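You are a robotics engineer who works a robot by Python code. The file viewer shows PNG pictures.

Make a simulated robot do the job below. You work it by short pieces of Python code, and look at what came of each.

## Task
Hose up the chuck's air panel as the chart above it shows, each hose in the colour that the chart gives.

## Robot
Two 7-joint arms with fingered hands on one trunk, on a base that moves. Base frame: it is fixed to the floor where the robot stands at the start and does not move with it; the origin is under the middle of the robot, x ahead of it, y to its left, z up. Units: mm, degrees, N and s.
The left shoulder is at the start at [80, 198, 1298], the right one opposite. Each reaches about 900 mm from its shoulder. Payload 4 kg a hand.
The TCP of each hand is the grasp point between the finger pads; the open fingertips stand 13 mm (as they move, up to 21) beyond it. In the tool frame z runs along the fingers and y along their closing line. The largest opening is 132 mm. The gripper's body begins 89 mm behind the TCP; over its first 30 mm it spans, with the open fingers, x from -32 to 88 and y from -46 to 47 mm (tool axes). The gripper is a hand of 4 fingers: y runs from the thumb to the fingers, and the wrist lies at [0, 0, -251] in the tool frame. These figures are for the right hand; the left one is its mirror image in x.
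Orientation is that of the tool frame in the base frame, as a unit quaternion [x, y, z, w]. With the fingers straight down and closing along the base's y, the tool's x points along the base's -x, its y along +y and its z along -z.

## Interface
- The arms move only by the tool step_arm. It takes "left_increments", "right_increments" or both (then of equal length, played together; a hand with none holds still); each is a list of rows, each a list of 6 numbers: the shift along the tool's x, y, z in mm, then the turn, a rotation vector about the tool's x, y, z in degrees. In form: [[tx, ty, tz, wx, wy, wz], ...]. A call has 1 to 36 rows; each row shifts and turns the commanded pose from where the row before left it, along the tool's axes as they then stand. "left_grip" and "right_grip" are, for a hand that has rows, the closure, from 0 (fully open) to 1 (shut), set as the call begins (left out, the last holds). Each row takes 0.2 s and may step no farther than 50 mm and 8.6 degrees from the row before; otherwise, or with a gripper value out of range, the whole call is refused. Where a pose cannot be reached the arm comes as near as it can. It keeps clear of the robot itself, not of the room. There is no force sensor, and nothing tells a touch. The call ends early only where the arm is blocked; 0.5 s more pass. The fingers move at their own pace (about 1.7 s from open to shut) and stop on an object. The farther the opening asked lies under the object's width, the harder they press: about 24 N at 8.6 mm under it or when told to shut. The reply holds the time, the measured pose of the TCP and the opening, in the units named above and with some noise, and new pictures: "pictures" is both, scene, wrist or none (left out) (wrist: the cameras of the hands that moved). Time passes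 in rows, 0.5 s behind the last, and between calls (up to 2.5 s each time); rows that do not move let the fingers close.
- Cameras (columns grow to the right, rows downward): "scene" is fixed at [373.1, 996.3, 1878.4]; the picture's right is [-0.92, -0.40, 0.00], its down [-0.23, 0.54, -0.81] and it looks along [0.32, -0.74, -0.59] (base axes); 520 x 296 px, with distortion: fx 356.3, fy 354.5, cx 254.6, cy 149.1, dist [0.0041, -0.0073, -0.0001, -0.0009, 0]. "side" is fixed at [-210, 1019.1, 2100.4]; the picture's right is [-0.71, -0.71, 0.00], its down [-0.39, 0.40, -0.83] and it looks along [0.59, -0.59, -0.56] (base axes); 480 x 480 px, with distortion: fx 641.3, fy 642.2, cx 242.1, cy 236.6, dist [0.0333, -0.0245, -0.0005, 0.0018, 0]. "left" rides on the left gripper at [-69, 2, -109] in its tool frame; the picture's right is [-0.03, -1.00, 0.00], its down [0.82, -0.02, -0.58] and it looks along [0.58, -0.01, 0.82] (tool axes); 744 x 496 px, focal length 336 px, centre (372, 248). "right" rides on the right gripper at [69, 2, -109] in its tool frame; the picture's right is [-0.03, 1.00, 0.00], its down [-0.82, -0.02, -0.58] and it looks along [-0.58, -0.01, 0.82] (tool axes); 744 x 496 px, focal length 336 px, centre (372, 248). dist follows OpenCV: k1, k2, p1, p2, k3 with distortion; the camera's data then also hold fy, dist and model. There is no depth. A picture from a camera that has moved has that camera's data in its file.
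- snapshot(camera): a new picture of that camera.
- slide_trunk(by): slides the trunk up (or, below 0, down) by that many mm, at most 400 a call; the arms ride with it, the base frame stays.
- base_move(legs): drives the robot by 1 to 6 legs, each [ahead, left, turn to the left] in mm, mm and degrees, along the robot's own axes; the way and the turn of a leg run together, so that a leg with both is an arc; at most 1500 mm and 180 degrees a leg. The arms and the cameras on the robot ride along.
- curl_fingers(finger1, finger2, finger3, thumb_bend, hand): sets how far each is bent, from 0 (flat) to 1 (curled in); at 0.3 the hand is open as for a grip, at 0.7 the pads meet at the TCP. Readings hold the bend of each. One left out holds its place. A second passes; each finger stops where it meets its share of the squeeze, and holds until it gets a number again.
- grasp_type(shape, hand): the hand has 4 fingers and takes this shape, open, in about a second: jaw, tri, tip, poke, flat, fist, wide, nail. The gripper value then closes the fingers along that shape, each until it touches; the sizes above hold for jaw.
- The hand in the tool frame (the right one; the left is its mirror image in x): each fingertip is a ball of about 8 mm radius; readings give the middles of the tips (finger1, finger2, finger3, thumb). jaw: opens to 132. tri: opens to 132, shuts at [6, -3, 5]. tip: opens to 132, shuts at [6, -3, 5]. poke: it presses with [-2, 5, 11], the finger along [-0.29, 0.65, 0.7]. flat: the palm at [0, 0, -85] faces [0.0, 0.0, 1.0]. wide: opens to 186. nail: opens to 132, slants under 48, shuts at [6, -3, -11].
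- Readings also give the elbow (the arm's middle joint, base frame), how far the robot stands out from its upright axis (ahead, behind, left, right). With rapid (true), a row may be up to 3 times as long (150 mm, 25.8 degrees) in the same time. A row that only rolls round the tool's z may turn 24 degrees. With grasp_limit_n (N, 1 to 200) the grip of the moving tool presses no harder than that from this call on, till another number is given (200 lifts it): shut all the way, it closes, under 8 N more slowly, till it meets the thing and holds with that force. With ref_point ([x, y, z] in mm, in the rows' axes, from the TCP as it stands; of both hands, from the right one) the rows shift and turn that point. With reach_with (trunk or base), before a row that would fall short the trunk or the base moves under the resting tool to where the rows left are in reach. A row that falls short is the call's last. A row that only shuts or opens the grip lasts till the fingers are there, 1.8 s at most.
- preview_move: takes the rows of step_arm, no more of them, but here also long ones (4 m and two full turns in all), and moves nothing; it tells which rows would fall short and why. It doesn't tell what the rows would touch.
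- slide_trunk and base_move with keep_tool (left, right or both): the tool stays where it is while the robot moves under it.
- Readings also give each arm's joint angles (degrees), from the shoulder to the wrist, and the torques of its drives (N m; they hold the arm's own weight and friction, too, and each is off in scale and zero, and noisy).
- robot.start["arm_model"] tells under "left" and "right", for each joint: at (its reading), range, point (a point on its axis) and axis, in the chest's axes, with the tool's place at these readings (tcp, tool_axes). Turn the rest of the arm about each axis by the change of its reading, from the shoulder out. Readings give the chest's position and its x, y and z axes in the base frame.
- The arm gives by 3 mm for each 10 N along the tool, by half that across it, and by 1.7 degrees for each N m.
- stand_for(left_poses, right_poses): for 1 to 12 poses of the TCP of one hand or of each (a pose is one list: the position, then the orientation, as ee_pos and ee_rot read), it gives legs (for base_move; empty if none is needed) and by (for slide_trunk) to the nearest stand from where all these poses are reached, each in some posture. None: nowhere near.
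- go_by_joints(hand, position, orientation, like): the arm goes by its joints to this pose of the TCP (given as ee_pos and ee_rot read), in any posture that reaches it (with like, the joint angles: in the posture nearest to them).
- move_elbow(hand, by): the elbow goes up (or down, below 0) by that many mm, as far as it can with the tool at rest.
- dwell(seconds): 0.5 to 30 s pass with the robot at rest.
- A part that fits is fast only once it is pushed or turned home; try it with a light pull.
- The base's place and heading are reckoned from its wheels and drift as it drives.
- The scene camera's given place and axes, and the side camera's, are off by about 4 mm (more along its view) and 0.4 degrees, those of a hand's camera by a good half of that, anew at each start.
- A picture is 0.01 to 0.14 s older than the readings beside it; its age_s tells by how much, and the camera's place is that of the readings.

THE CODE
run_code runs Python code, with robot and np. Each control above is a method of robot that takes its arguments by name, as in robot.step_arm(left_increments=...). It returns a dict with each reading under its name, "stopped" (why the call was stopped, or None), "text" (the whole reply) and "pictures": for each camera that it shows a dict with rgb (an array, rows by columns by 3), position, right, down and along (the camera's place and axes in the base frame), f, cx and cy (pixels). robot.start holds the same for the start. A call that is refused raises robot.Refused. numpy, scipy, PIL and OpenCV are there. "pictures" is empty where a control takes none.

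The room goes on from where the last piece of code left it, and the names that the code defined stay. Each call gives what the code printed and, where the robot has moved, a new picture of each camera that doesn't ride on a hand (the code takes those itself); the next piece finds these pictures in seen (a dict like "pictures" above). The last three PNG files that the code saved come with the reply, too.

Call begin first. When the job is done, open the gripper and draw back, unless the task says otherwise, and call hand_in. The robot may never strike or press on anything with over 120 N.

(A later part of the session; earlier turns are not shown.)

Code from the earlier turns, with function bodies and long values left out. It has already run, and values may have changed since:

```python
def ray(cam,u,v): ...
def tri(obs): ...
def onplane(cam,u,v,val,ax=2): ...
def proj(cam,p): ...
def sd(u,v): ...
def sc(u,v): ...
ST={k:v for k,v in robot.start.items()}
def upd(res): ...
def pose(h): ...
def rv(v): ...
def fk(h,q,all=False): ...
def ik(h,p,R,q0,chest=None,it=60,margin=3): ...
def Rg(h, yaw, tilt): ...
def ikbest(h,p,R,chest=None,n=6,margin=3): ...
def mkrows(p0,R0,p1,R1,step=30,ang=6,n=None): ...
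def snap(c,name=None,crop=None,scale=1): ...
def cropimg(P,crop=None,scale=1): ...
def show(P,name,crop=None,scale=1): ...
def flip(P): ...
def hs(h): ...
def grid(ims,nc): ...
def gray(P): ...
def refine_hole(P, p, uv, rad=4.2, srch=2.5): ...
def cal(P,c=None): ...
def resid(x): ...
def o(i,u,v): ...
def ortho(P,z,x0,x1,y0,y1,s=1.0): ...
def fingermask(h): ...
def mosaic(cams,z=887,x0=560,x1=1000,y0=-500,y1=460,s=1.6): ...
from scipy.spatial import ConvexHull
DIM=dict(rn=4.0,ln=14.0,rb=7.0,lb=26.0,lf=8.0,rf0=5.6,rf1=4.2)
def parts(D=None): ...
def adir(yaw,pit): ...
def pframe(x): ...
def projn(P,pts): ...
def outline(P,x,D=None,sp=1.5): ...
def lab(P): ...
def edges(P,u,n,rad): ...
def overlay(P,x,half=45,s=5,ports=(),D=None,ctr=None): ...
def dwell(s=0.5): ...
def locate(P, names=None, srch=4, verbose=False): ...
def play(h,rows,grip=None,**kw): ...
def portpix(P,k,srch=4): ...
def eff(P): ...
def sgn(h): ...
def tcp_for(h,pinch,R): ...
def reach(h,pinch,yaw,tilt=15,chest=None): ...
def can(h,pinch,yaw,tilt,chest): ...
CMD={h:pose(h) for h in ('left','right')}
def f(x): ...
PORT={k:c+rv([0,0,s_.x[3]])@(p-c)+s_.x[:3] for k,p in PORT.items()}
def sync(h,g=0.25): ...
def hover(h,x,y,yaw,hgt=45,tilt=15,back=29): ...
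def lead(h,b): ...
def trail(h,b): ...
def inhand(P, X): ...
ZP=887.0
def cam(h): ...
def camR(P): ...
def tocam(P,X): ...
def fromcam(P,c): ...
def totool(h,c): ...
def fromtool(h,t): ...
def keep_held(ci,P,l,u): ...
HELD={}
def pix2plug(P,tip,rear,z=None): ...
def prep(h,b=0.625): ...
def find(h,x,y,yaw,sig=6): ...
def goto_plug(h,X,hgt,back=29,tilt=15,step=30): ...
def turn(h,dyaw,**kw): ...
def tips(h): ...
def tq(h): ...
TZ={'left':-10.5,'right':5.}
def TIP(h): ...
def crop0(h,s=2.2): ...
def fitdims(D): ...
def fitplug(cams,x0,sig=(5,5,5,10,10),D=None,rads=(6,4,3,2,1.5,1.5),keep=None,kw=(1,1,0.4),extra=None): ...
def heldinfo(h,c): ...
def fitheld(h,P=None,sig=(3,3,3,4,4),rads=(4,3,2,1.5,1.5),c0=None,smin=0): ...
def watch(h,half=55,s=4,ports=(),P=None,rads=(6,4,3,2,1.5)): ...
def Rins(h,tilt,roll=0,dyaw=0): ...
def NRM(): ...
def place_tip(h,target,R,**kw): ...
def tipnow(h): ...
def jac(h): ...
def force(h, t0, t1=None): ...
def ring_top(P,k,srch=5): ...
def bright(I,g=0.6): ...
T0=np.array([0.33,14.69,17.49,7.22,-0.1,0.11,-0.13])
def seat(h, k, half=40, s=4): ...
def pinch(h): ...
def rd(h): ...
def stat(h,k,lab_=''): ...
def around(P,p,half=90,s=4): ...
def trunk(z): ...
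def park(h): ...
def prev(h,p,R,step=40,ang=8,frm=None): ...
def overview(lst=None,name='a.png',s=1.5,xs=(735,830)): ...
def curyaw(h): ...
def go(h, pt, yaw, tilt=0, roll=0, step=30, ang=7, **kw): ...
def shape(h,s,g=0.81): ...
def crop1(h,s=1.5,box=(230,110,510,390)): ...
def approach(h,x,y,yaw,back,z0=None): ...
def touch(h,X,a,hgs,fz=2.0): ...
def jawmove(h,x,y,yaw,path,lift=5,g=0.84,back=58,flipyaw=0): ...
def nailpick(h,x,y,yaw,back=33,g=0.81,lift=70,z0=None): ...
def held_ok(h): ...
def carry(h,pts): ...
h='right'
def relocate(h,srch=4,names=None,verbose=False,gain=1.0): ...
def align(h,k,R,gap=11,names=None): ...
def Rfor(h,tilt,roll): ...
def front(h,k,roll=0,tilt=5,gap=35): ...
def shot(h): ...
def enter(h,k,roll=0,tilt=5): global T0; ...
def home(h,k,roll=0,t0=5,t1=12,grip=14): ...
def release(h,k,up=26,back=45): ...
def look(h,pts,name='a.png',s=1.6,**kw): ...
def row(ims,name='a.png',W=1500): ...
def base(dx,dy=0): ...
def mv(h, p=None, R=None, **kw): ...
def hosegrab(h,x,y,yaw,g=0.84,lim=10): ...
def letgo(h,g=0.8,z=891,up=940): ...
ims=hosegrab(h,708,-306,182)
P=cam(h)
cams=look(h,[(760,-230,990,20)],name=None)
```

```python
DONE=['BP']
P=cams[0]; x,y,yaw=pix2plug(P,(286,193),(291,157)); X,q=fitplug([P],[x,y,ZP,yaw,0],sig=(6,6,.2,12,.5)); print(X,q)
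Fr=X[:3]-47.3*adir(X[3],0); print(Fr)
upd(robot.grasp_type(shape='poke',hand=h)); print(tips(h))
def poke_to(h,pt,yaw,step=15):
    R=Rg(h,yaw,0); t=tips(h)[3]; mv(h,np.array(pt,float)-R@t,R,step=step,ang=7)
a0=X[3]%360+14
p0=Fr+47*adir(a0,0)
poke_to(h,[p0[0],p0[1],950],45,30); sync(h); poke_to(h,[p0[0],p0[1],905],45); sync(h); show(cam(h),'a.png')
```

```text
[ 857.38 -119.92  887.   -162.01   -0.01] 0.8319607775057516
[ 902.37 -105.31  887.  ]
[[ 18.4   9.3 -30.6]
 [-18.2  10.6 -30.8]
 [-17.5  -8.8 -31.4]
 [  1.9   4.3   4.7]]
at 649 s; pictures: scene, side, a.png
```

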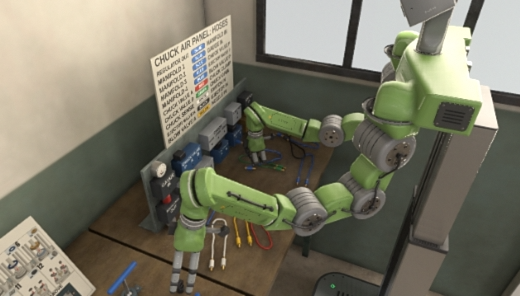

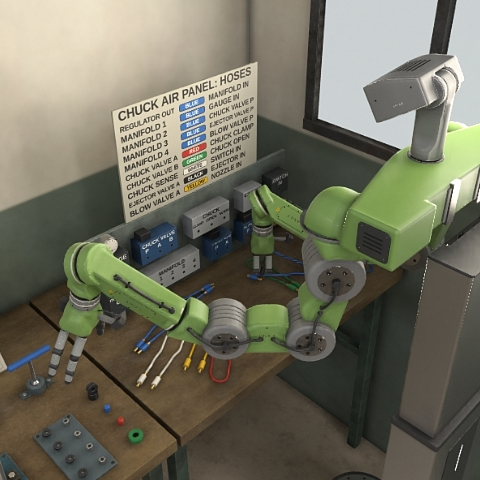

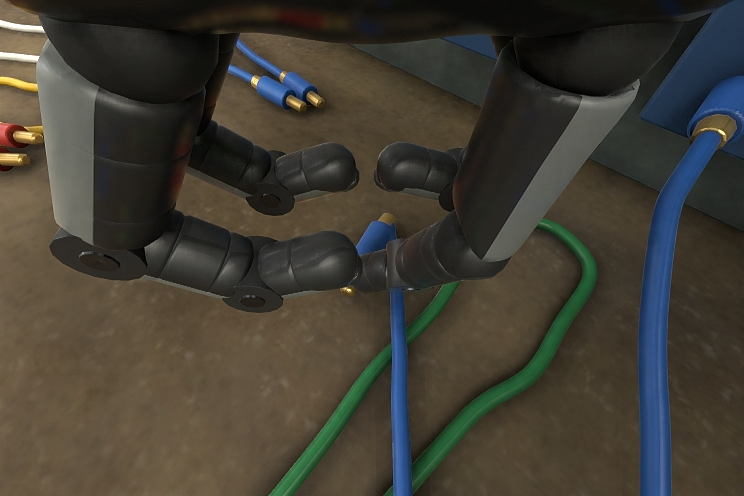

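```python
poke_to(h,[p0[0],p0[1],891.5],45,8); ims=[crop1(h,1.2)]
angs=np.linspace(a0,66,11)
for i,a_ in enumerate(angs[1:]):
    r_=max(38,47-4.5*(i+1)); p=Fr+r_*adir(a_,0); poke_to(h,[p[0],p[1],891.5],45-7*(i+1),8)
    if i in (2,6): ims.append(crop1(h,1.2))
p=Fr+40*adir(80,0); poke_to(h,[p[0],p[1],891.5],-25,8); poke_to(h,[p[0]-10,p[1],950],-25,15)
poke_to(h,[850,-110,960],30,25); sync(h); P=cam(h); row(ims); show(P,'b.png')
```

```text
at 663 s; pictures: scene, side, a.png, b.png
```

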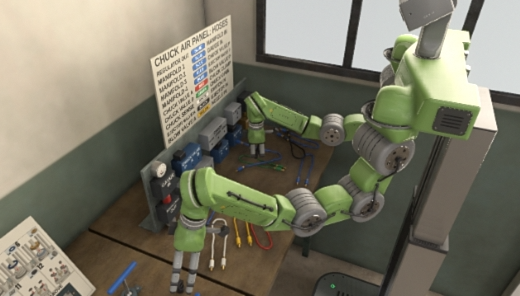

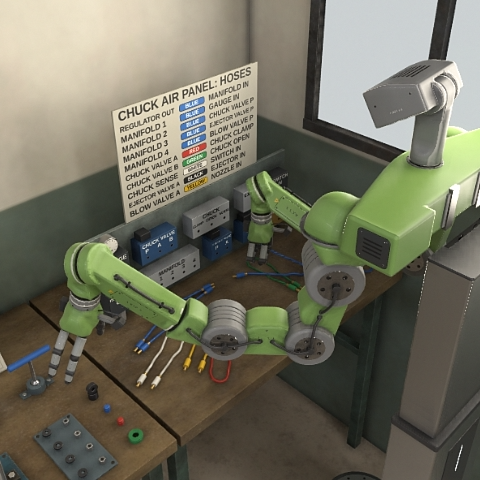

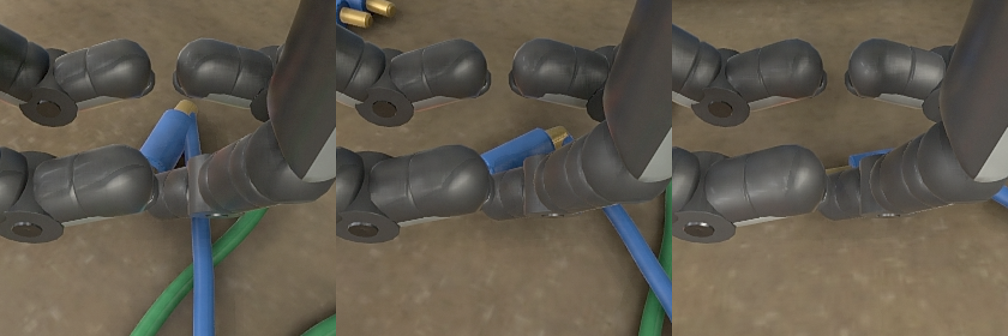

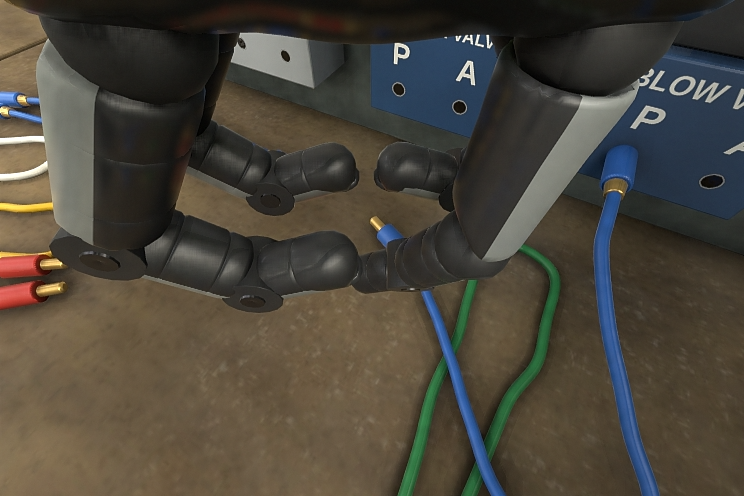

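```python
x,y,yaw=pix2plug(P,(373,218),(400,246)); print(x,y,yaw)
def trunk(z):
    d=z-ST['chest position'][2]
    if abs(d)<8: return
    a={k:pose(k)[0] for k in CMD}; upd(robot.slide_trunk(by=float(d)))
    for k in CMD: CMD[k]=(CMD[k][0]+[0,0,d],CMD[k][1]); sync(k,0.5)
    print('chest',ST['chest position'])
mv('left',[830,520,1180],Rg('left',25,30))
poke_to(h,[810,-60,1020],30,25); base(25); trunk(1325)
ims=nailpick(h,x,y,yaw)
carry(h,[(880,-10,965,20),(890,30,960,0)])
ims.append(front(h,'M4')); P=cam(h); ims+=enter(h,'M4'); row(ims); show(P,'b.png')
```

```text
930.3676928963662 -69.64688397950549 64.79893638499058
left at [ 825.9  519.1 1182.6] err [-4.1 -0.9  2.6] [-0.12  0.05 -0.03] w 131.8 q [ 38.  14.  60.  66. 130. 144.  24.]
base [314.3, 1.3, 0.3] chest [317.1, 4.2, 1374.7]
chest [313.9, 3.0, 1326.7]
plug [930.02 -68.13 887.01  64.12  -0.01] q 0.89
plug [929.15 -68.35 887.01  64.18  -0.02] q 0.88
down at 2.0 Fz -1.8
held q 0.64 s 29.5 y 1.0 z -10.5 droop 3.3 side 10.5 | X [921.57 -69.17 903.31  74.78  -3.24]
held q 0.73 s 29.5 y 0.6 z -10.5 droop 4.2 side 11.8 | X [921.3  -69.26 956.88  76.13  -4.1 ]
[  7.3  13.4 -13.1 -11.2]
ports 2 shift [ 0.95 -1.34 -1.39]
held q 0.27 s 28.8 y 1.8 z -10.5 droop 5.1 side 10.9 | X [949.76  32.69 952.22  -1.55  -0.3 ]
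align M4 [([-0.3, -1.0, 0.7], 3), ([0.7, 0.4, -0.6], 3), ([0.5, -0.6, -0.5], 2)]
held q 0.23 s 30.0 y 1.8 z -10.5 droop 2.2 side 10.7 | X [974.41  33.45 955.31  -1.77   2.73]
cmd 2 depth -1.6 F [ 7.52  0.35 -1.02]
cmd 5 depth 0.3 F [12.25 -1.51 -1.86]
at 690 s; pictures: scene, side, a.png, b.png
```

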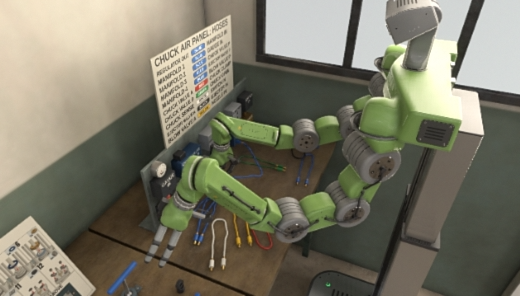

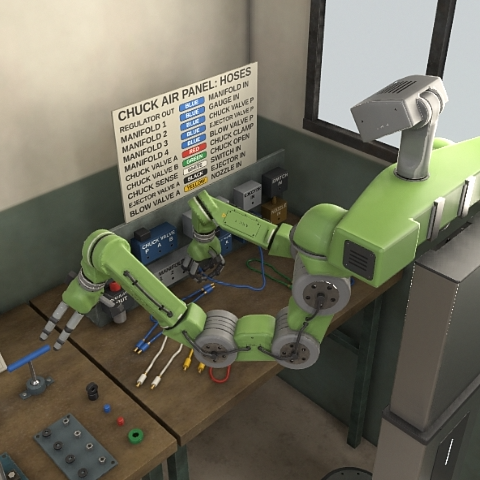

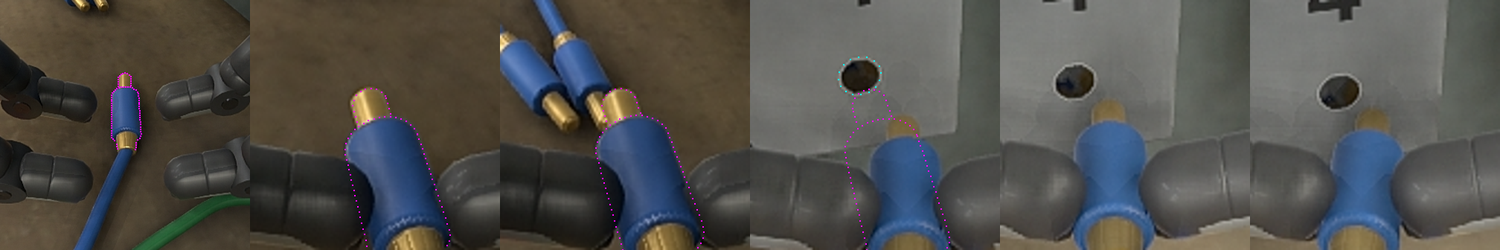

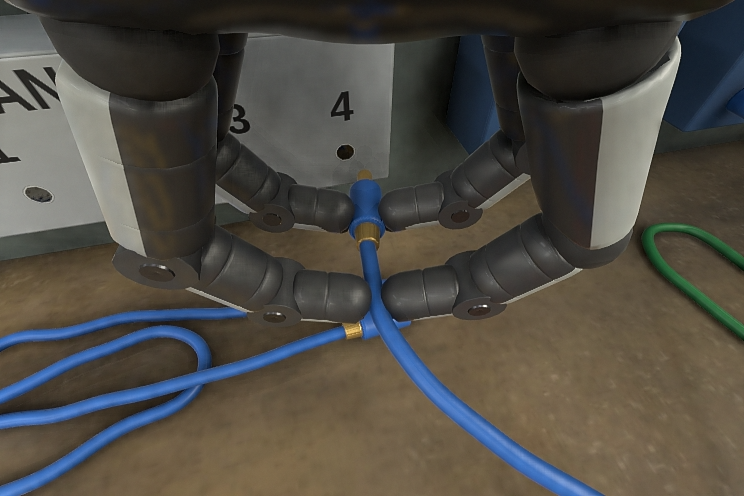

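```python
mv(h,CMD[h][0]-30*NRM(),step=8,tol=9); sync(h,0.3)
def held_from(h,s,y,droop,side):
    a=np.array([-sgn(h)*np.cos(np.radians(droop))*np.cos(np.radians(side)),np.sin(np.radians(side)),np.sin(np.radians(droop))]); a/=np.linalg.norm(a)
    return fromtool(h,(np.array([TIP(h)[0],y,TZ[h]])+s*a,a))
QMIN={'left':0.45,'right':0.6}
def watch(h,half=55,s=4,ports=(),P=None,rads=(6,4,3,2,1.5),strict=True):
    P,X,q=fitheld(h,P,rads=rads)
    if q<QMIN[h]+0.1:
        s0=heldinfo(h,HELD[h])[0]
        for dr in (0,6,12,18,-6):
            for sd_ in (0,-6,6,-12,12):
                _,X2,q2=fitheld(h,P,rads=(7,5,4,3,2,1.5),c0=held_from(h,s0,0,dr,sd_),sig=(4,4,4,6,6))
                if q2>q: X,q=X2,q2
            if q>QMIN[h]+0.15: break
    c=tocam(P,X); im=overlay(P,X,half,s,ports=[PORT[k] for k in ports],ctr=X[:3]-8*adir(X[3],X[4]))
    print('held q %.2f'%q,'s %.1f y %.1f z %.1f droop %.1f side %.1f'%heldinfo(h,c))
    if q<QMIN[h] and strict: im.save('c.png'); raise RuntimeError('poor fit')
    HELD[h]=c; return im
bright(watch(h,56,5)).save('a.png'); print(tips(h))
```

```text
held q 0.67 s 26.6 y 0.3 z -10.5 droop 21.3 side 0.1
[[ 17.9   7.8 -11.1]
 [-17.6  13.7 -11.1]
 [-18.  -11.3 -12. ]
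 [ 18.  -12.  -11.6]]
at 693 s; pictures: scene, side, a.png
```

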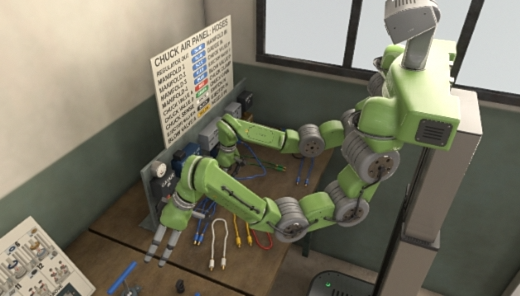

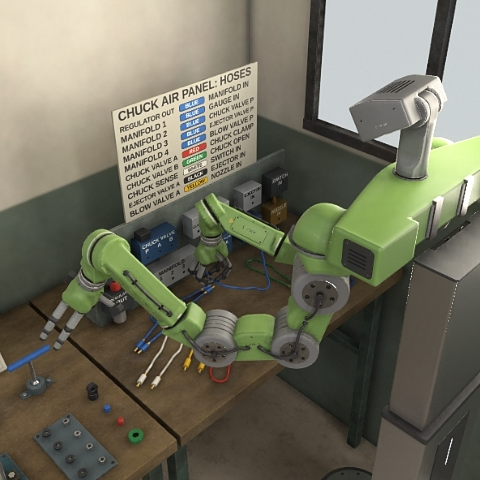

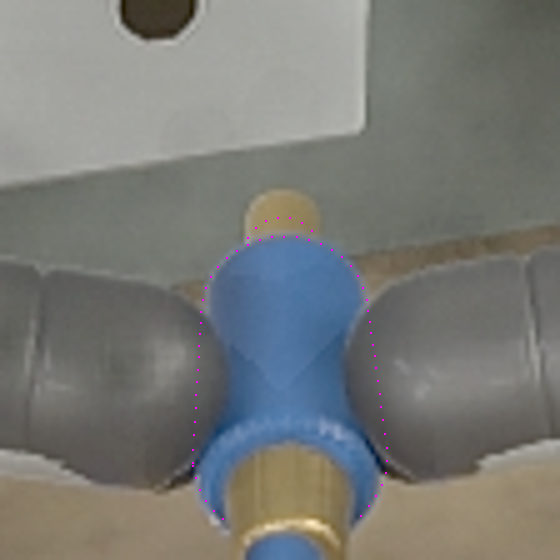

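```python
def outline(P,x,D=None,sp=1.5):
    F=pframe(x); th=np.linspace(0,2*np.pi,48,endpoint=False); H=[]
    for pr in parts(D):
        loc=np.vstack([np.c_[np.full(48,-s),r*np.cos(th),r*np.sin(th)] for s,r in pr]); uv=projn(P,x[:3]+loc@F.T); H.append((loc,uv,ConvexHull(uv)))
    sc_=-(P['position']-x[:3])@F[:,0]; D=D or DIM
    rng_=[(0,D['ln']),(D['ln'],D['ln']+D['lb']),(D['ln']+D['lb'],60)]
    near=[max(a-sc_,sc_-b,0) for a,b in rng_]
    L_=[];N_=[];K_=[]
    for k,(loc,uv,h) in enumerate(H):
        vs=h.vertices; seg=np.linalg.norm(uv[np.roll(vs,-1)]-uv[vs],axis=1); cum=np.r_[0,np.cumsum(seg)]
        t=np.arange(0,cum[-1],sp if k else sp*0.6); j=np.searchsorted(cum,t,'right')-1; fr=((t-cum[j])/seg[j])[:,None]; a=vs[j]; b=np.roll(vs,-1)[j]
        l=loc[a]*(1-fr)+loc[b]*fr; e=(uv[b]-uv[a])/seg[j][:,None]; n=np.c_[e[:,1],-e[:,0]]; u=projn(P,x[:3]+l@F.T); ok=np.ones(len(u),bool)
        for m,(l2,uv2,h2) in enumerate(H):
            if m!=k and near[m]<near[k]: ok&=~((u@h2.equations[:,:2].T+h2.equations[:,2]).max(1)<0.7)
        if k==2: ok&=~((l[:,0]<-(rng_[2][0]+D['lf']-0.5)))
        L_.append(l[ok]);N_.append(n[ok]);K_.append(np.full(ok.sum(),k))
    return np.vstack(L_),np.vstack(N_),np.concatenate(K_)
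def partscore(P,X,s0):
    l,n,k=outline(P,X); u=projn(P,X[:3]+l@pframe(X).T); t,g=edges(P,u,n,2.); good=(np.abs(t)<0.8)*np.clip(g/6,0,1); s=-l[:,0]
    grp=[(k==0),(k==1)&(s<s0-11),(k==2),(k==1)&(s>s0+5)]
    return np.array([good[m].mean() if m.sum()>3 else 0. for m in grp])
def fitheld(h,P=None,sig=(3,3,3,4,4),rads=(4,3,2,1.5,1.5),c0=None,smin=0):
    P=P or cam(h); c0=c0 or HELD[h]; s0=heldinfo(h,c0)[0]
    keep=lambda ci,P,l,u: ((-l[:,0]<s0-11)|(-l[:,0]>s0+5))&(-l[:,0]>=smin)
    X,q=fitplug([P],fromcam(P,c0),sig=sig,keep=keep,rads=rads,kw=(1.5,1,1),extra=lambda x:np.array([(heldinfo(h,tocam(P,x))[2]-TZ[h])/0.2]))
    ps=partscore(P,X,s0); return P,X,float(ps@[.4,.25,.25,.1])
def watch(h,half=55,s=4,ports=(),P=None,rads=(5,4,3,2,1.5),strict=True):
    P,X,q=fitheld(h,P,rads=rads)
    if q<0.8:
        s0=heldinfo(h,HELD[h])[0]
        for dr,sd_,ds in [(d_,e_,f_) for d_ in (0,6,12,18,-6) for e_ in (0,-7,7) for f_ in (0,3)]:
            _,X2,q2=fitheld(h,P,rads=(6,4,3,2,1.5),c0=held_from(h,s0+ds,0,dr,sd_),sig=(4,4,4,6,6))
            if q2>q: X,q=X2,q2
            if q>0.85: break
    c=tocam(P,X); im=overlay(P,X,half,s,ports=[PORT[k] for k in ports],ctr=X[:3]-8*adir(X[3],X[4]))
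    print('held q %.2f'%q,'s %.1f y %.1f z %.1f droop %.1f side %.1f'%heldinfo(h,c))
    if q<QMIN[h] and strict: im.save('c.png'); raise RuntimeError('poor fit')
    HELD[h]=c; return im
bright(watch(h,56,5)).save('a.png')
```

```text
held q 0.85 s 24.9 y 0.5 z -10.5 droop 12.9 side -0.4
at 693 s; pictures: a.png
```

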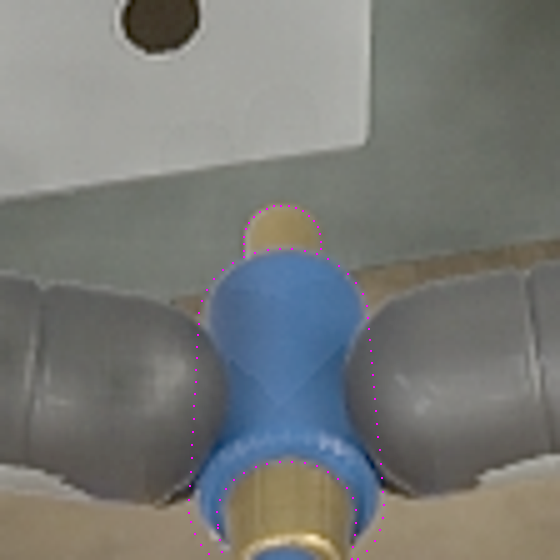

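```python
ZS={'left':0.5,'right':1.0}
def fitheld(h,P=None,sig=(3,3,3,4,4),rads=(4,3,2,1.5,1.5),c0=None,smin=0,zs=None):
    P=P or cam(h); c0=c0 or HELD[h]; s0=heldinfo(h,c0)[0]; zs=zs or ZS[h]
    keep=lambda ci,P,l,u: ((-l[:,0]<s0-11)|(-l[:,0]>s0+5))&(-l[:,0]>=smin)
    X,q=fitplug([P],fromcam(P,c0),sig=sig,keep=keep,rads=rads,kw=(1.5,1,1),extra=lambda x:np.array([(heldinfo(h,tocam(P,x))[2]-TZ[h]-0.3)/zs]))
    ps=partscore(P,X,s0); return P,X,float(ps@[.4,.25,.25,.1])
for zs in (0.2,1,5):
    for _ in range(2):
        P,X,q=fitheld(h,zs=zs,sig=(8,8,8,8,8)); print(zs,q,np.array(heldinfo(h,tocam(P,X))),totool(h,tocam(P,X))[0])
bright(overlay(P,X,56,6)).save('a.png')
```

```text
0.2 0.6012004017829895 [ 25.42   0.27 -10.18  12.81   0.19] [-42.78   0.36  -4.55]
0.2 0.5969077616930009 [ 25.39   0.43 -10.18  12.75  -0.15] [-42.76   0.36  -4.58]
1 0.5869750618934632 [25.99  0.37 -9.69 12.53 -0.03] [-43.38   0.35  -4.05]
1 0.5888146907091141 [25.93  0.3  -9.77 12.59  0.18] [-43.31   0.38  -4.12]
5 0.6755162715911865 [30.99  0.4  -5.36 10.78 -0.11] [-48.44   0.34   0.44]
5 0.6759385615587234 [31.01  0.4  -5.34 10.78 -0.09] [-48.46   0.35   0.46]
at 693 s; pictures: a.png
```

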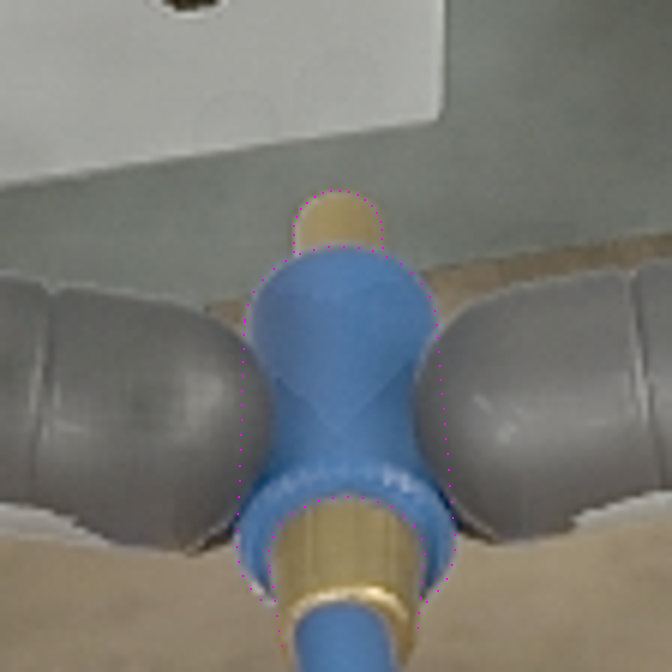

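```python
ZS={'left':2.0,'right':4.0}
HELD[h]=tocam(P,X)
go(h,[860,0,925],10,step=15); go(h,[860,0,897],10,step=10); t0=tq(h)
for z in (892,889.5,887.5,886.3,885.3):
    R=CMD[h][1]; mv(h,tcp_for(h,[860,0,z],R),R); F=force(h,t0); print(z,F,tips(h)[:,2])
    if z<888 and F[2]<-4: break
dwell(1); mv(h,CMD[h][0]+[0,0,30],step=8)
HELD[h]=held_from(h,31,0,2,0); ims=[watch(h,56,4)]; print(tips(h))
mv(h,CMD[h][0]+[0,0,40],step=12); ims.append(watch(h,56,4)); row(ims)
```

```text
892 [-1.85 -1.68 -0.62] [-10.3 -11.1 -12.  -10.4]
889.5 [-0.53 -1.27 -1.61] [-10.3 -11.3 -12.  -10.4]
887.5 [-0.53  0.11 -4.91] [-10.3 -12.4 -12.  -10.4]
held q 0.97 s 30.8 y 0.4 z -7.1 droop 6.8 side 0.5
[[ 17.7   6.8 -10.3]
 [-17.6  13.4 -11. ]
 [-18.  -11.3 -12. ]
 [ 18.4 -11.  -10.4]]
held q 0.97 s 31.2 y 0.4 z -6.5 droop 7.5 side 0.7
at 701 s; pictures: scene, side, a.png
```

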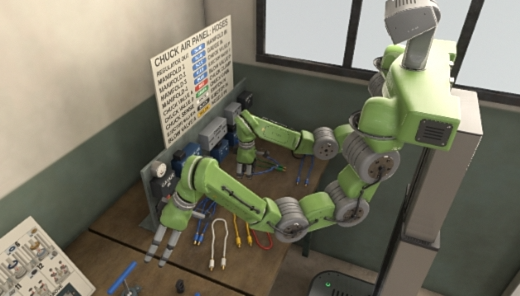

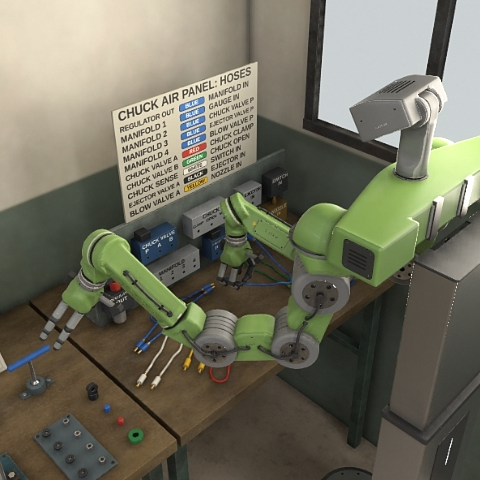

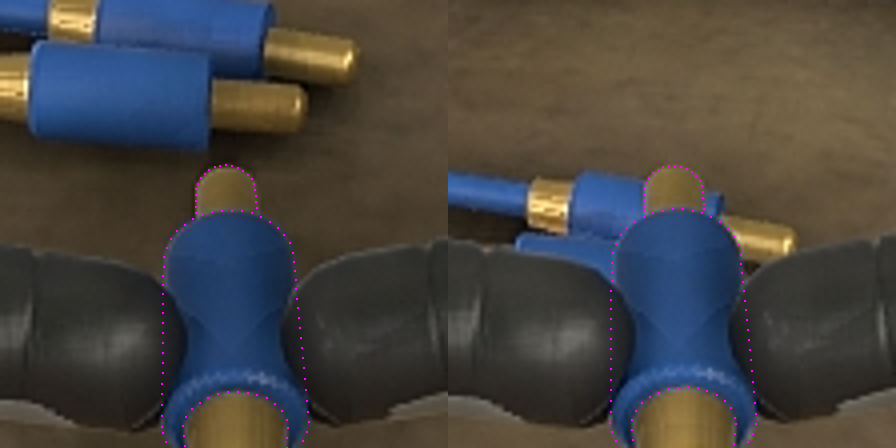

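```python
go(h,[880,20,957],25,step=15)
mv('left',[820,400,1080],Rg('left',-20,25)); go('left',[860,225,985],-70,30); dwell()
free=[n for n in PORT if n not in DONE]
Pl=relocate('left',srch=8,names=free,verbose=True); Pr=relocate('right',srch=6,names=free,verbose=True)
watch(h,P=Pr); X1v=fromcam(Pr,HELD[h])
Xb,q=fitplug([Pr,Pl],X1v,sig=(4,4,4,4,4),keep=lambda ci,P,l,u:(l[:,0]>-19)|((l[:,0]<-37)&(ci==0)),rads=(8,6,4,3,2,1.5)); print(X1v,Xb,q,np.array(heldinfo(h,tocam(Pr,Xb))))
row([overlay(Pr,Xb,50,5),overlay(Pl,X1v,36,7),overlay(Pl,Xb,36,7)])
```

```text
[('CL', array([-3.3,  0.5]), 49), ('M1', array([-4.4,  0.8]), 57), ('M2', array([-3.9,  0.7]), 42), ('M3', array([-3.5,  0.6]), 41), ('M4', array([-3.2,  0.6]), 35), ('OP', array([-3. ,  0.7]), 38), ('SE', array([-2.8,  0.7]), 28)]
[('EA', array([1.5, 0.1]), 76), ('M3', array([ 0.3, -0.1]), 104), ('M4', array([ 0.5, -0.1]), 109)]
held q 0.96 s 31.4 y 0.3 z -6.3 droop 7.5 side 0.8
[908.1   35.2  948.5   25.85  -7.55] [908.48  35.41 948.1   25.91  -7.54] 0.7779330704437227 [31.85  0.32 -5.95  7.52  0.84]
at 707 s; pictures: scene, side, a.png
```

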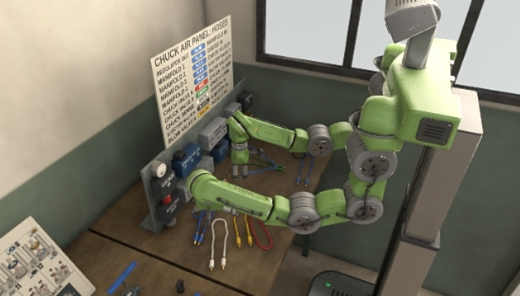

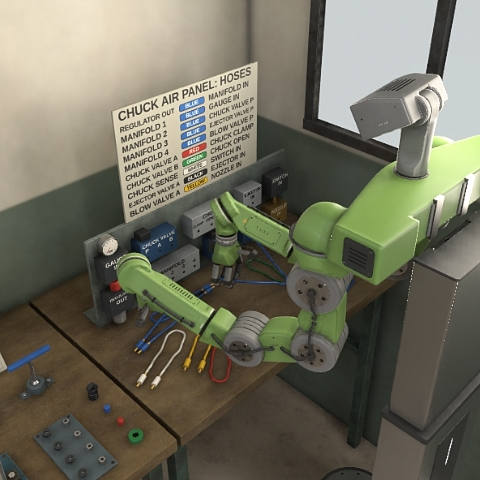

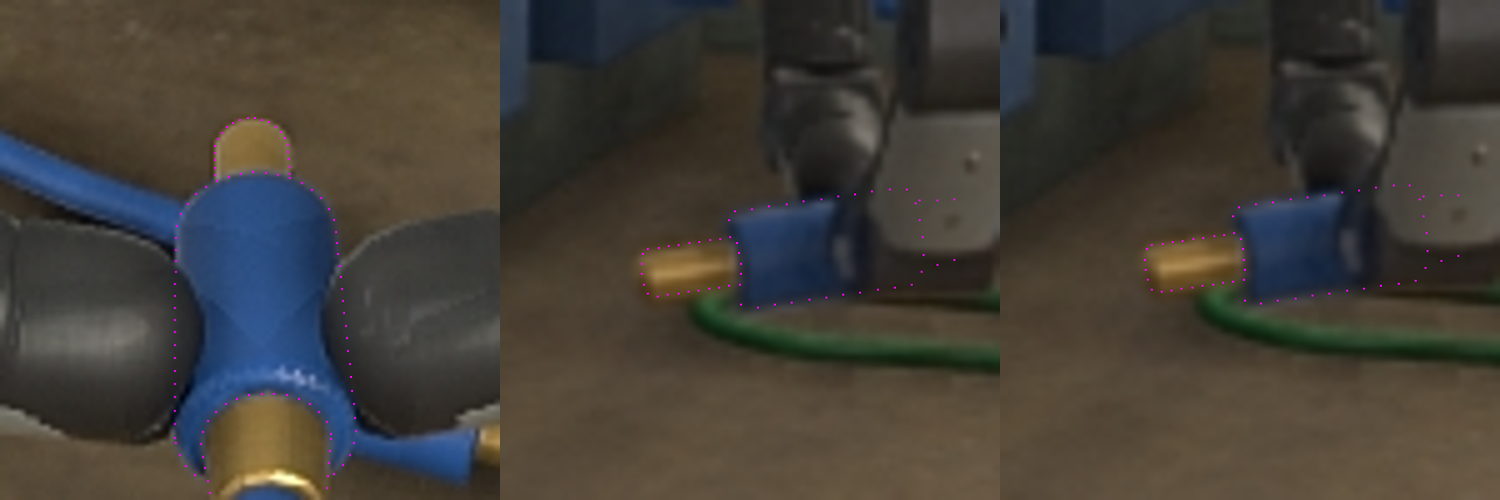

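```python
ZS={'left':3.0,'right':6.0}
go('left',[800,380,1060],0,15)
def front(h,k,roll=0,tilt=5,gap=35):
    free=[n for n in PORT if n not in DONE]
    place_tip(h,PORT[k]-gap*NRM(),Rfor(h,tilt,roll),step=15,ang=5); sync(h,0.3); held_ok(h)
    P=relocate(h,srch=7,names=free); print('ports',P['nports'],'shift',P['shift']); watch(h,P=P)
    P=align(h,k,Rfor(h,tilt,roll),names=free); t0=totool(h,HELD[h])[0]; im=bright(watch(h,56,3,P=P,ports=[k]),0.8); d=totool(h,HELD[h])[0]-t0; print('tip moved in hand',d)
    return im
ims=[front(h,'M4',tilt=8)]; ims+=enter(h,'M4',tilt=8); row(ims)
```

```text
Traceback (most recent call last):
  File "code84", line 3, in <module>
    go('left',[800,380,1060],0,15)
    ~~^^^^^^^^^^^^^^^^^^^^^^^^^^^^
  File "code59", line 11, in go
    mv(h,tcp_for(h,c0+(pt-c0)*f,R),R,step=step,ang=ang,**kw)
    ~~^^^^^^^^^^^^^^^^^^^^^^^^^^^^^^^^^^^^^^^^^^^^^^^^^^^^^^
  File "code72", line 15, in mv
    if out and d<372 and d<np.linalg.norm(w0-sh): raise RuntimeError('too near the trunk: wrist %.0f from shoulder'%d)
                                                  ^^^^^^^^^^^^^^^^^^^^^^^^^^^^^^^^^^^^^^^^^^^^^^^^^^^^^^^^^^^^^^^^^^^^
RuntimeError: too near the trunk: wrist 370 from shoulder
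at 707 s; pictures: none, as the robot has not moved
```

```python
go('left',[850,400,1060],0,10)
def front(h,k,roll=0,tilt=5,gap=35):
    free=[n for n in PORT if n not in DONE]
    place_tip(h,PORT[k]-gap*NRM(),Rfor(h,tilt,roll),step=15,ang=5); sync(h,0.3); held_ok(h)
    P=relocate(h,srch=7,names=free); print('ports',P['nports'],'shift',P['shift']); watch(h,P=P)
    P=align(h,k,Rfor(h,tilt,roll),names=free); t0=totool(h,HELD[h])[0]; im=bright(watch(h,56,3,P=P,ports=[k]),0.8); d=totool(h,HELD[h])[0]-t0; print('tip moved in hand',d)
    return im
ims=[front(h,'M4',tilt=8)]; ims+=enter(h,'M4',tilt=8); row(ims)
```

```text
ports 3 shift [-0.48 -0.9  -0.48]
held q 0.98 s 31.9 y 0.4 z -5.8 droop 7.7 side 0.6
align M4 [([0.9, -0.6, 0.4], 3), ([0.6, -0.3, 0.8], 2), ([0.1, 0.6, 0.5], 2)]
held q 0.95 s 32.5 y 0.3 z -5.2 droop 7.4 side 0.4
tip moved in hand [-0.65 -0.18  0.61]
cmd 2 depth -0.5 F [-0.76 -0.69 -0.38]
cmd 5 depth 2.5 F [ 1.06 -0.27 -0.02]
at 716 s; pictures: scene, side, a.png
```

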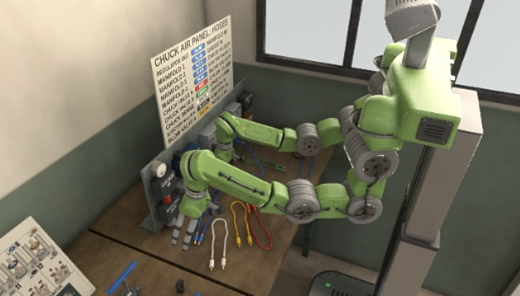

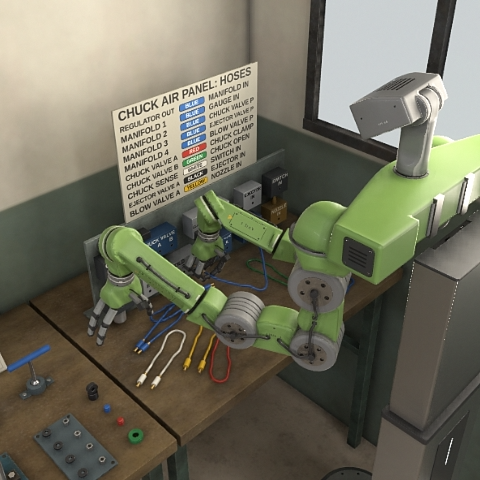

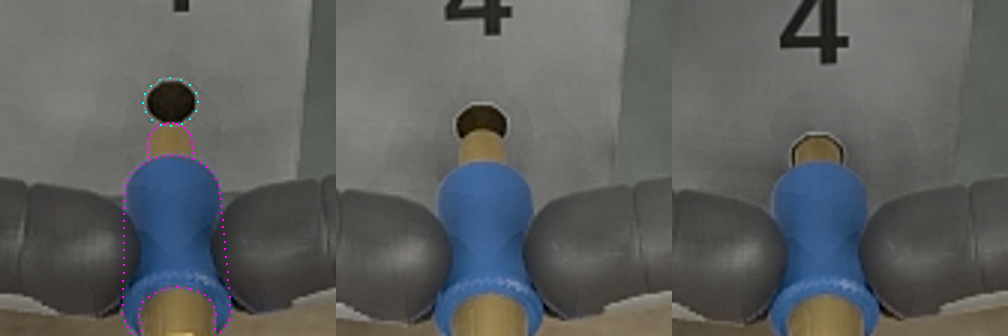

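```python
k='M4'; s=heldinfo(h,HELD[h])[0]; R=CMD[h][1]
for d in (8,11):
    place_tip(h,PORT[k]+d*NRM(),R,step=3,tol=9); print('cmd %d depth %.1f F'%(d,s-(PORT[k]-rd(h))@NRM()),force(h,T0))
place_tip(h,PORT[k]+8*NRM(),R,step=3,tol=9); ims=[shot(h)]
play(h,[[0]*6],grip=0.83); ims.append(shot(h))
HELD[h]=held_from(h,33,0,9,0)
R=Rins(h,9); place_tip(h,PORT[k]+7.5*NRM()+[0,0,-0.5],R,step=3); ims.append(shot(h))
play(h,[[0]*6],grip=1.0,grasp_limit_n=5); dwell(1.5); ims.append(shot(h)); print(tips(h)); row(ims)
P,X,q=fitheld(h,smin=13); print(q,np.array(heldinfo(h,tocam(P,X))))
```

```text
cmd 8 depth 4.0 F [ 4.05 -0.25 -0.76]
cmd 11 depth 7.5 F [ 4.45 -0.98 -0.51]
[[ 18.6   6.1 -10.2]
 [-18.2  11.5 -11.4]
 [-17.5 -14.  -11.2]
 [ 18.  -11.3 -10. ]]
0.6921268552541733 [33.3  -0.57 -9.19  4.01  0.51]
at 724 s; pictures: scene, side, a.png
```

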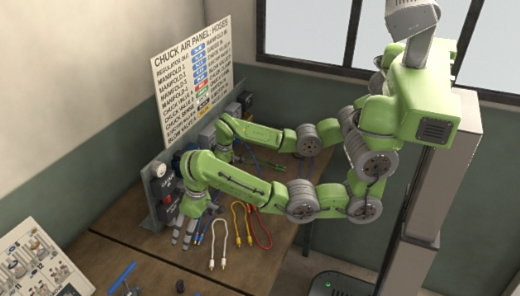

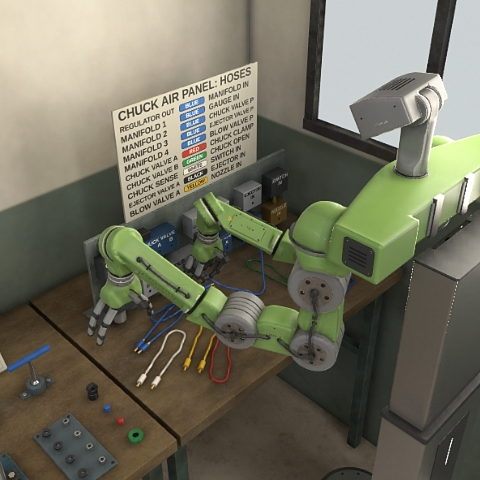

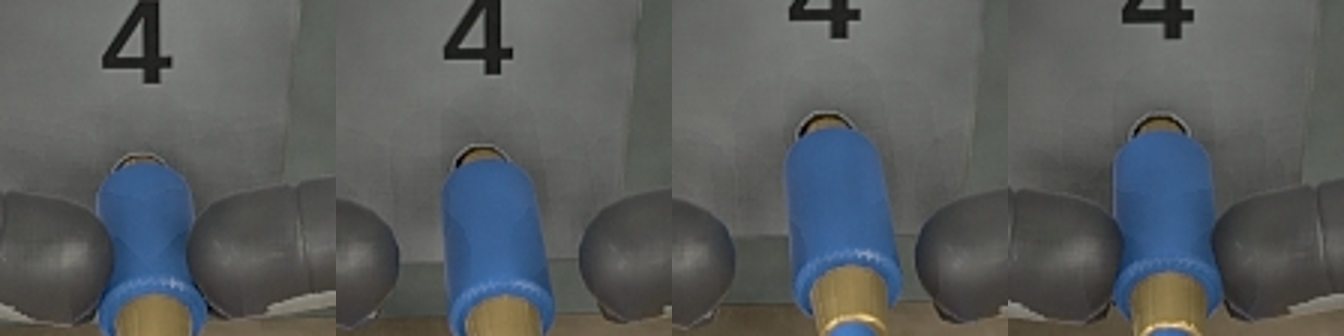

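```python
HELD[h]=held_from(h,33.3,-0.5,8,0)
ims=home(h,'M4',t0=9,t1=12); row(ims,'c.png')
P,im=release(h,'M4'); row([im,cropimg(P)])
```

```text
push ['7:6.8/-2N', '9:7.5/3N', '11:7.2/7N', '13:7.6/11N', '15:10.2/14N', '17:10.7/15N', '19:10.0/16N', '21:16.7/13N', '23:16.8/16N']
pull ['15:15.4/2N', '11:14.0/-8N', '13.5:14.0/-5N']
M4 seated depth 12.6 q 0.74 ports 1
at 737 s; pictures: scene, side, c.png, a.png
```

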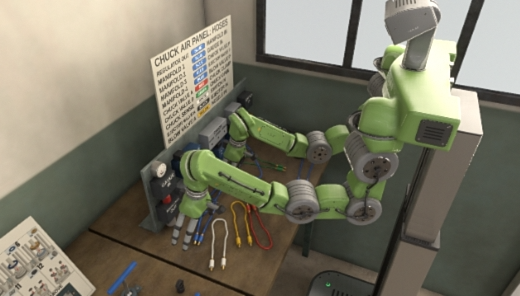

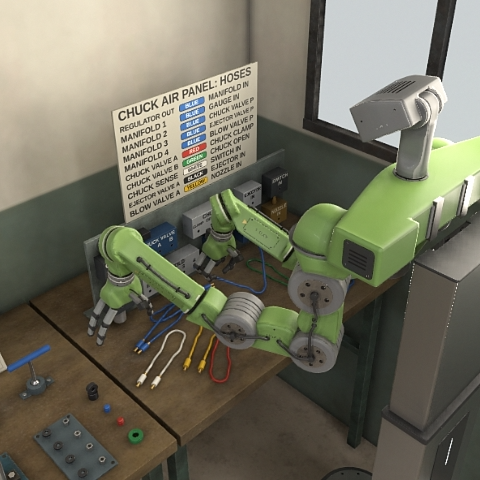

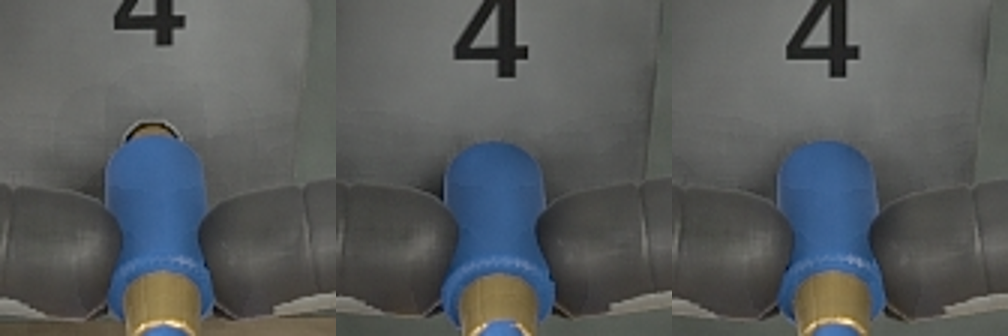

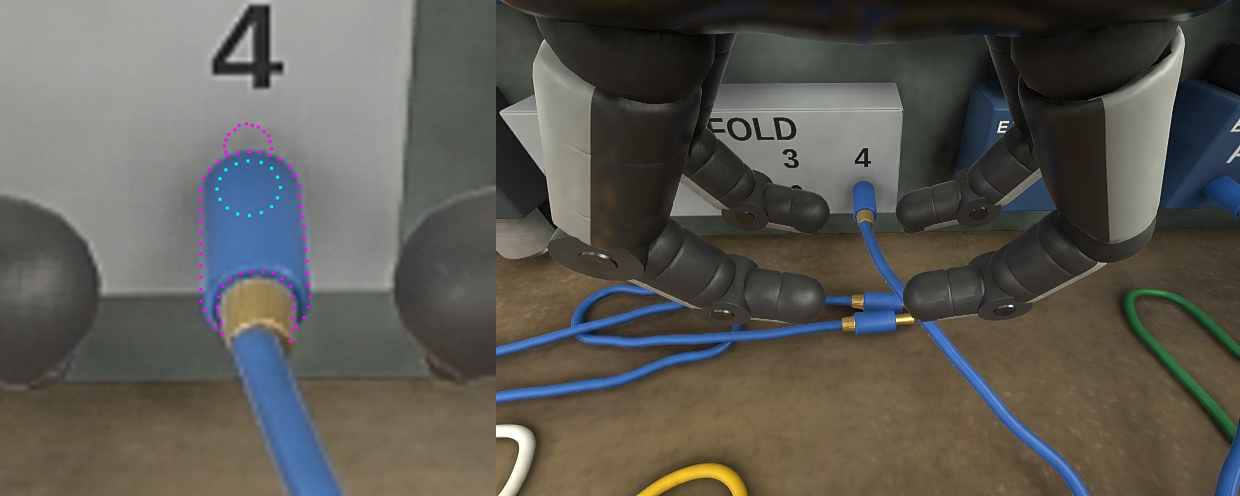

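```python
go(h,[850,0,1030],0)
cams=look(h,[(810,-40,1020),(810,-200,1020),(820,-345,1020)],name=None)
base(-120)
cams+=look(h,[(680,-345,1000),(660,-200,1000),(660,-40,1000)],name=None)
mosaic(cams,x0=590,x1=1000,y0=-490,y1=200,s=1.8).save('a.png')
```

```text
base [189.5, -0.1, -0.1] chest [190.0, 1.9, 1344.8]
at 750 s; pictures: scene, side, a.png
```

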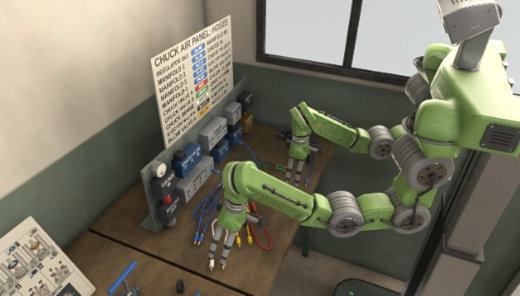

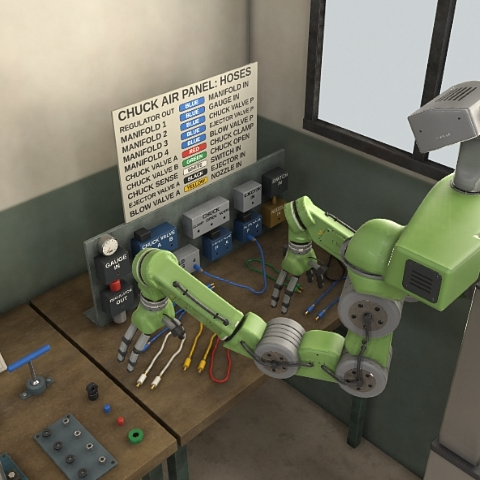

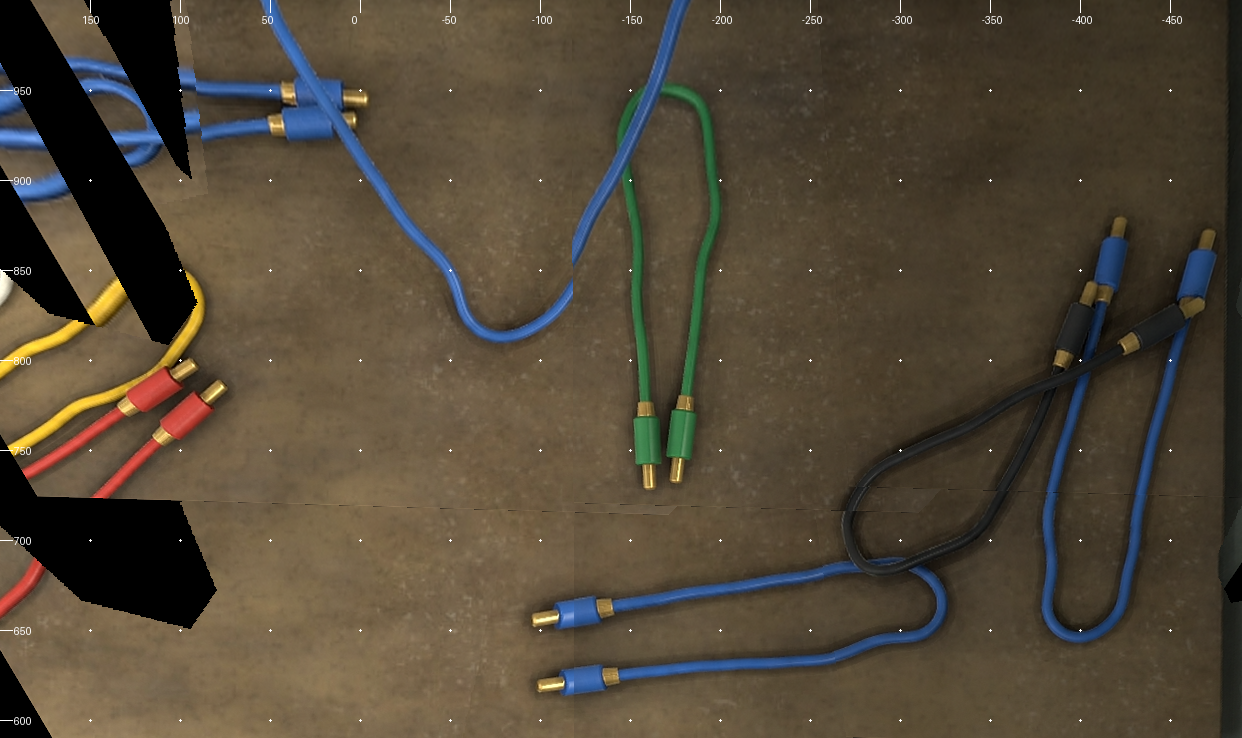

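```python
mv('left',[760,450,1080],Rg('left',10,10))
XE,P=jawmove('right',656,-96,99,[(700,-40,80,10),(725,0,65,6)])
```

```text
plug [654.59 -93.27 887.01  99.52   0.02] q 0.83
plug [654.98 -92.9  887.02  99.48   0.05] q 0.81
down at 0.0 Fz -3.7
laid at [726.16   0.31 887.    59.57  -0.  ] q 0.06
at 770 s; pictures: scene, side, a.png
```

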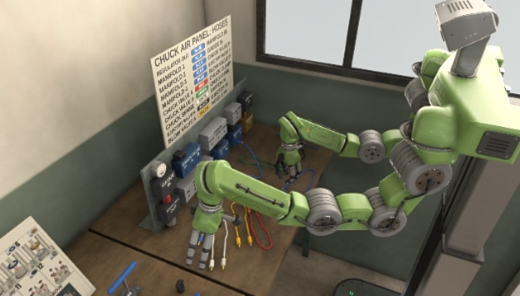

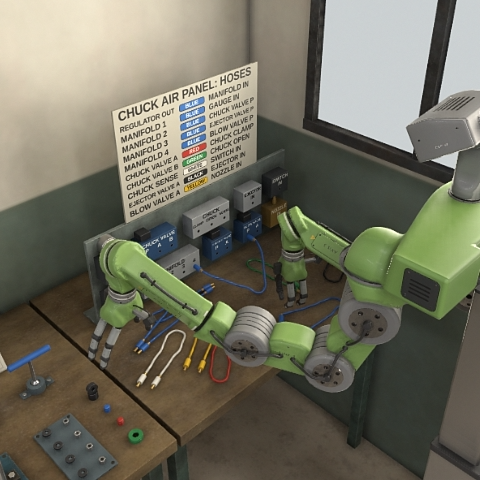

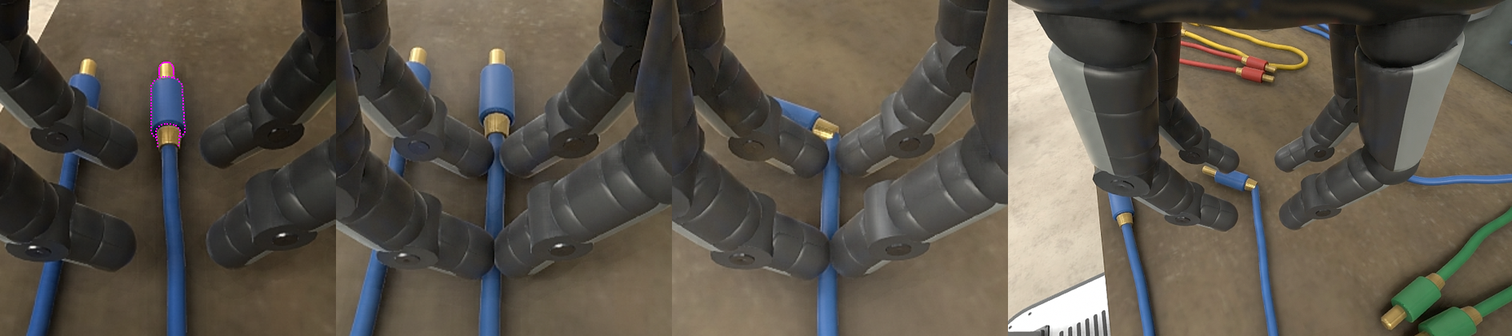

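```python
def laydown(h,tip,yaw,back=58,run=70,g=0.84):
    # set the dangling plug down ahead of its place and draw it back, so that it trails in line
    a=adir(yaw,0); c=np.array([tip[0],tip[1],ZP])-back*a
    go(h,c+run*a+[0,0,32],yaw,step=18); go(h,c+(run-15)*a+[0,0,6],yaw,step=10); go(h,c+[0,0,4],yaw,step=12); im=crop1(h,1.2)
    play(h,[[0]*6],grip=g,grasp_limit_n=20); go(h,c+[0,0,50],yaw,step=15)
    P=cam(h); X,q=fitplug([P],[tip[0],tip[1],ZP,yaw,0],sig=(8,8,0.2,15,0.5),rads=(10,8,6,4,3,2,1.5)); print('laid at',X,'q %.2f'%q)
    return X,P,[im,bright(cropimg(P),0.8)]
c=np.array([725,0,0])-60*adir(65,0)
ims=hosegrab(h,c[0],c[1],66); go(h,[c[0],c[1],920],66,step=12)
XE,P,im2=laydown(h,(712,-10),65,back=60,run=75); row(ims+im2)
```

```text
down at 1.0 Fz -4.5
laid at [705.56  -8.63 887.    78.04   0.02] q 0.86
at 784 s; pictures: scene, side, a.png
```

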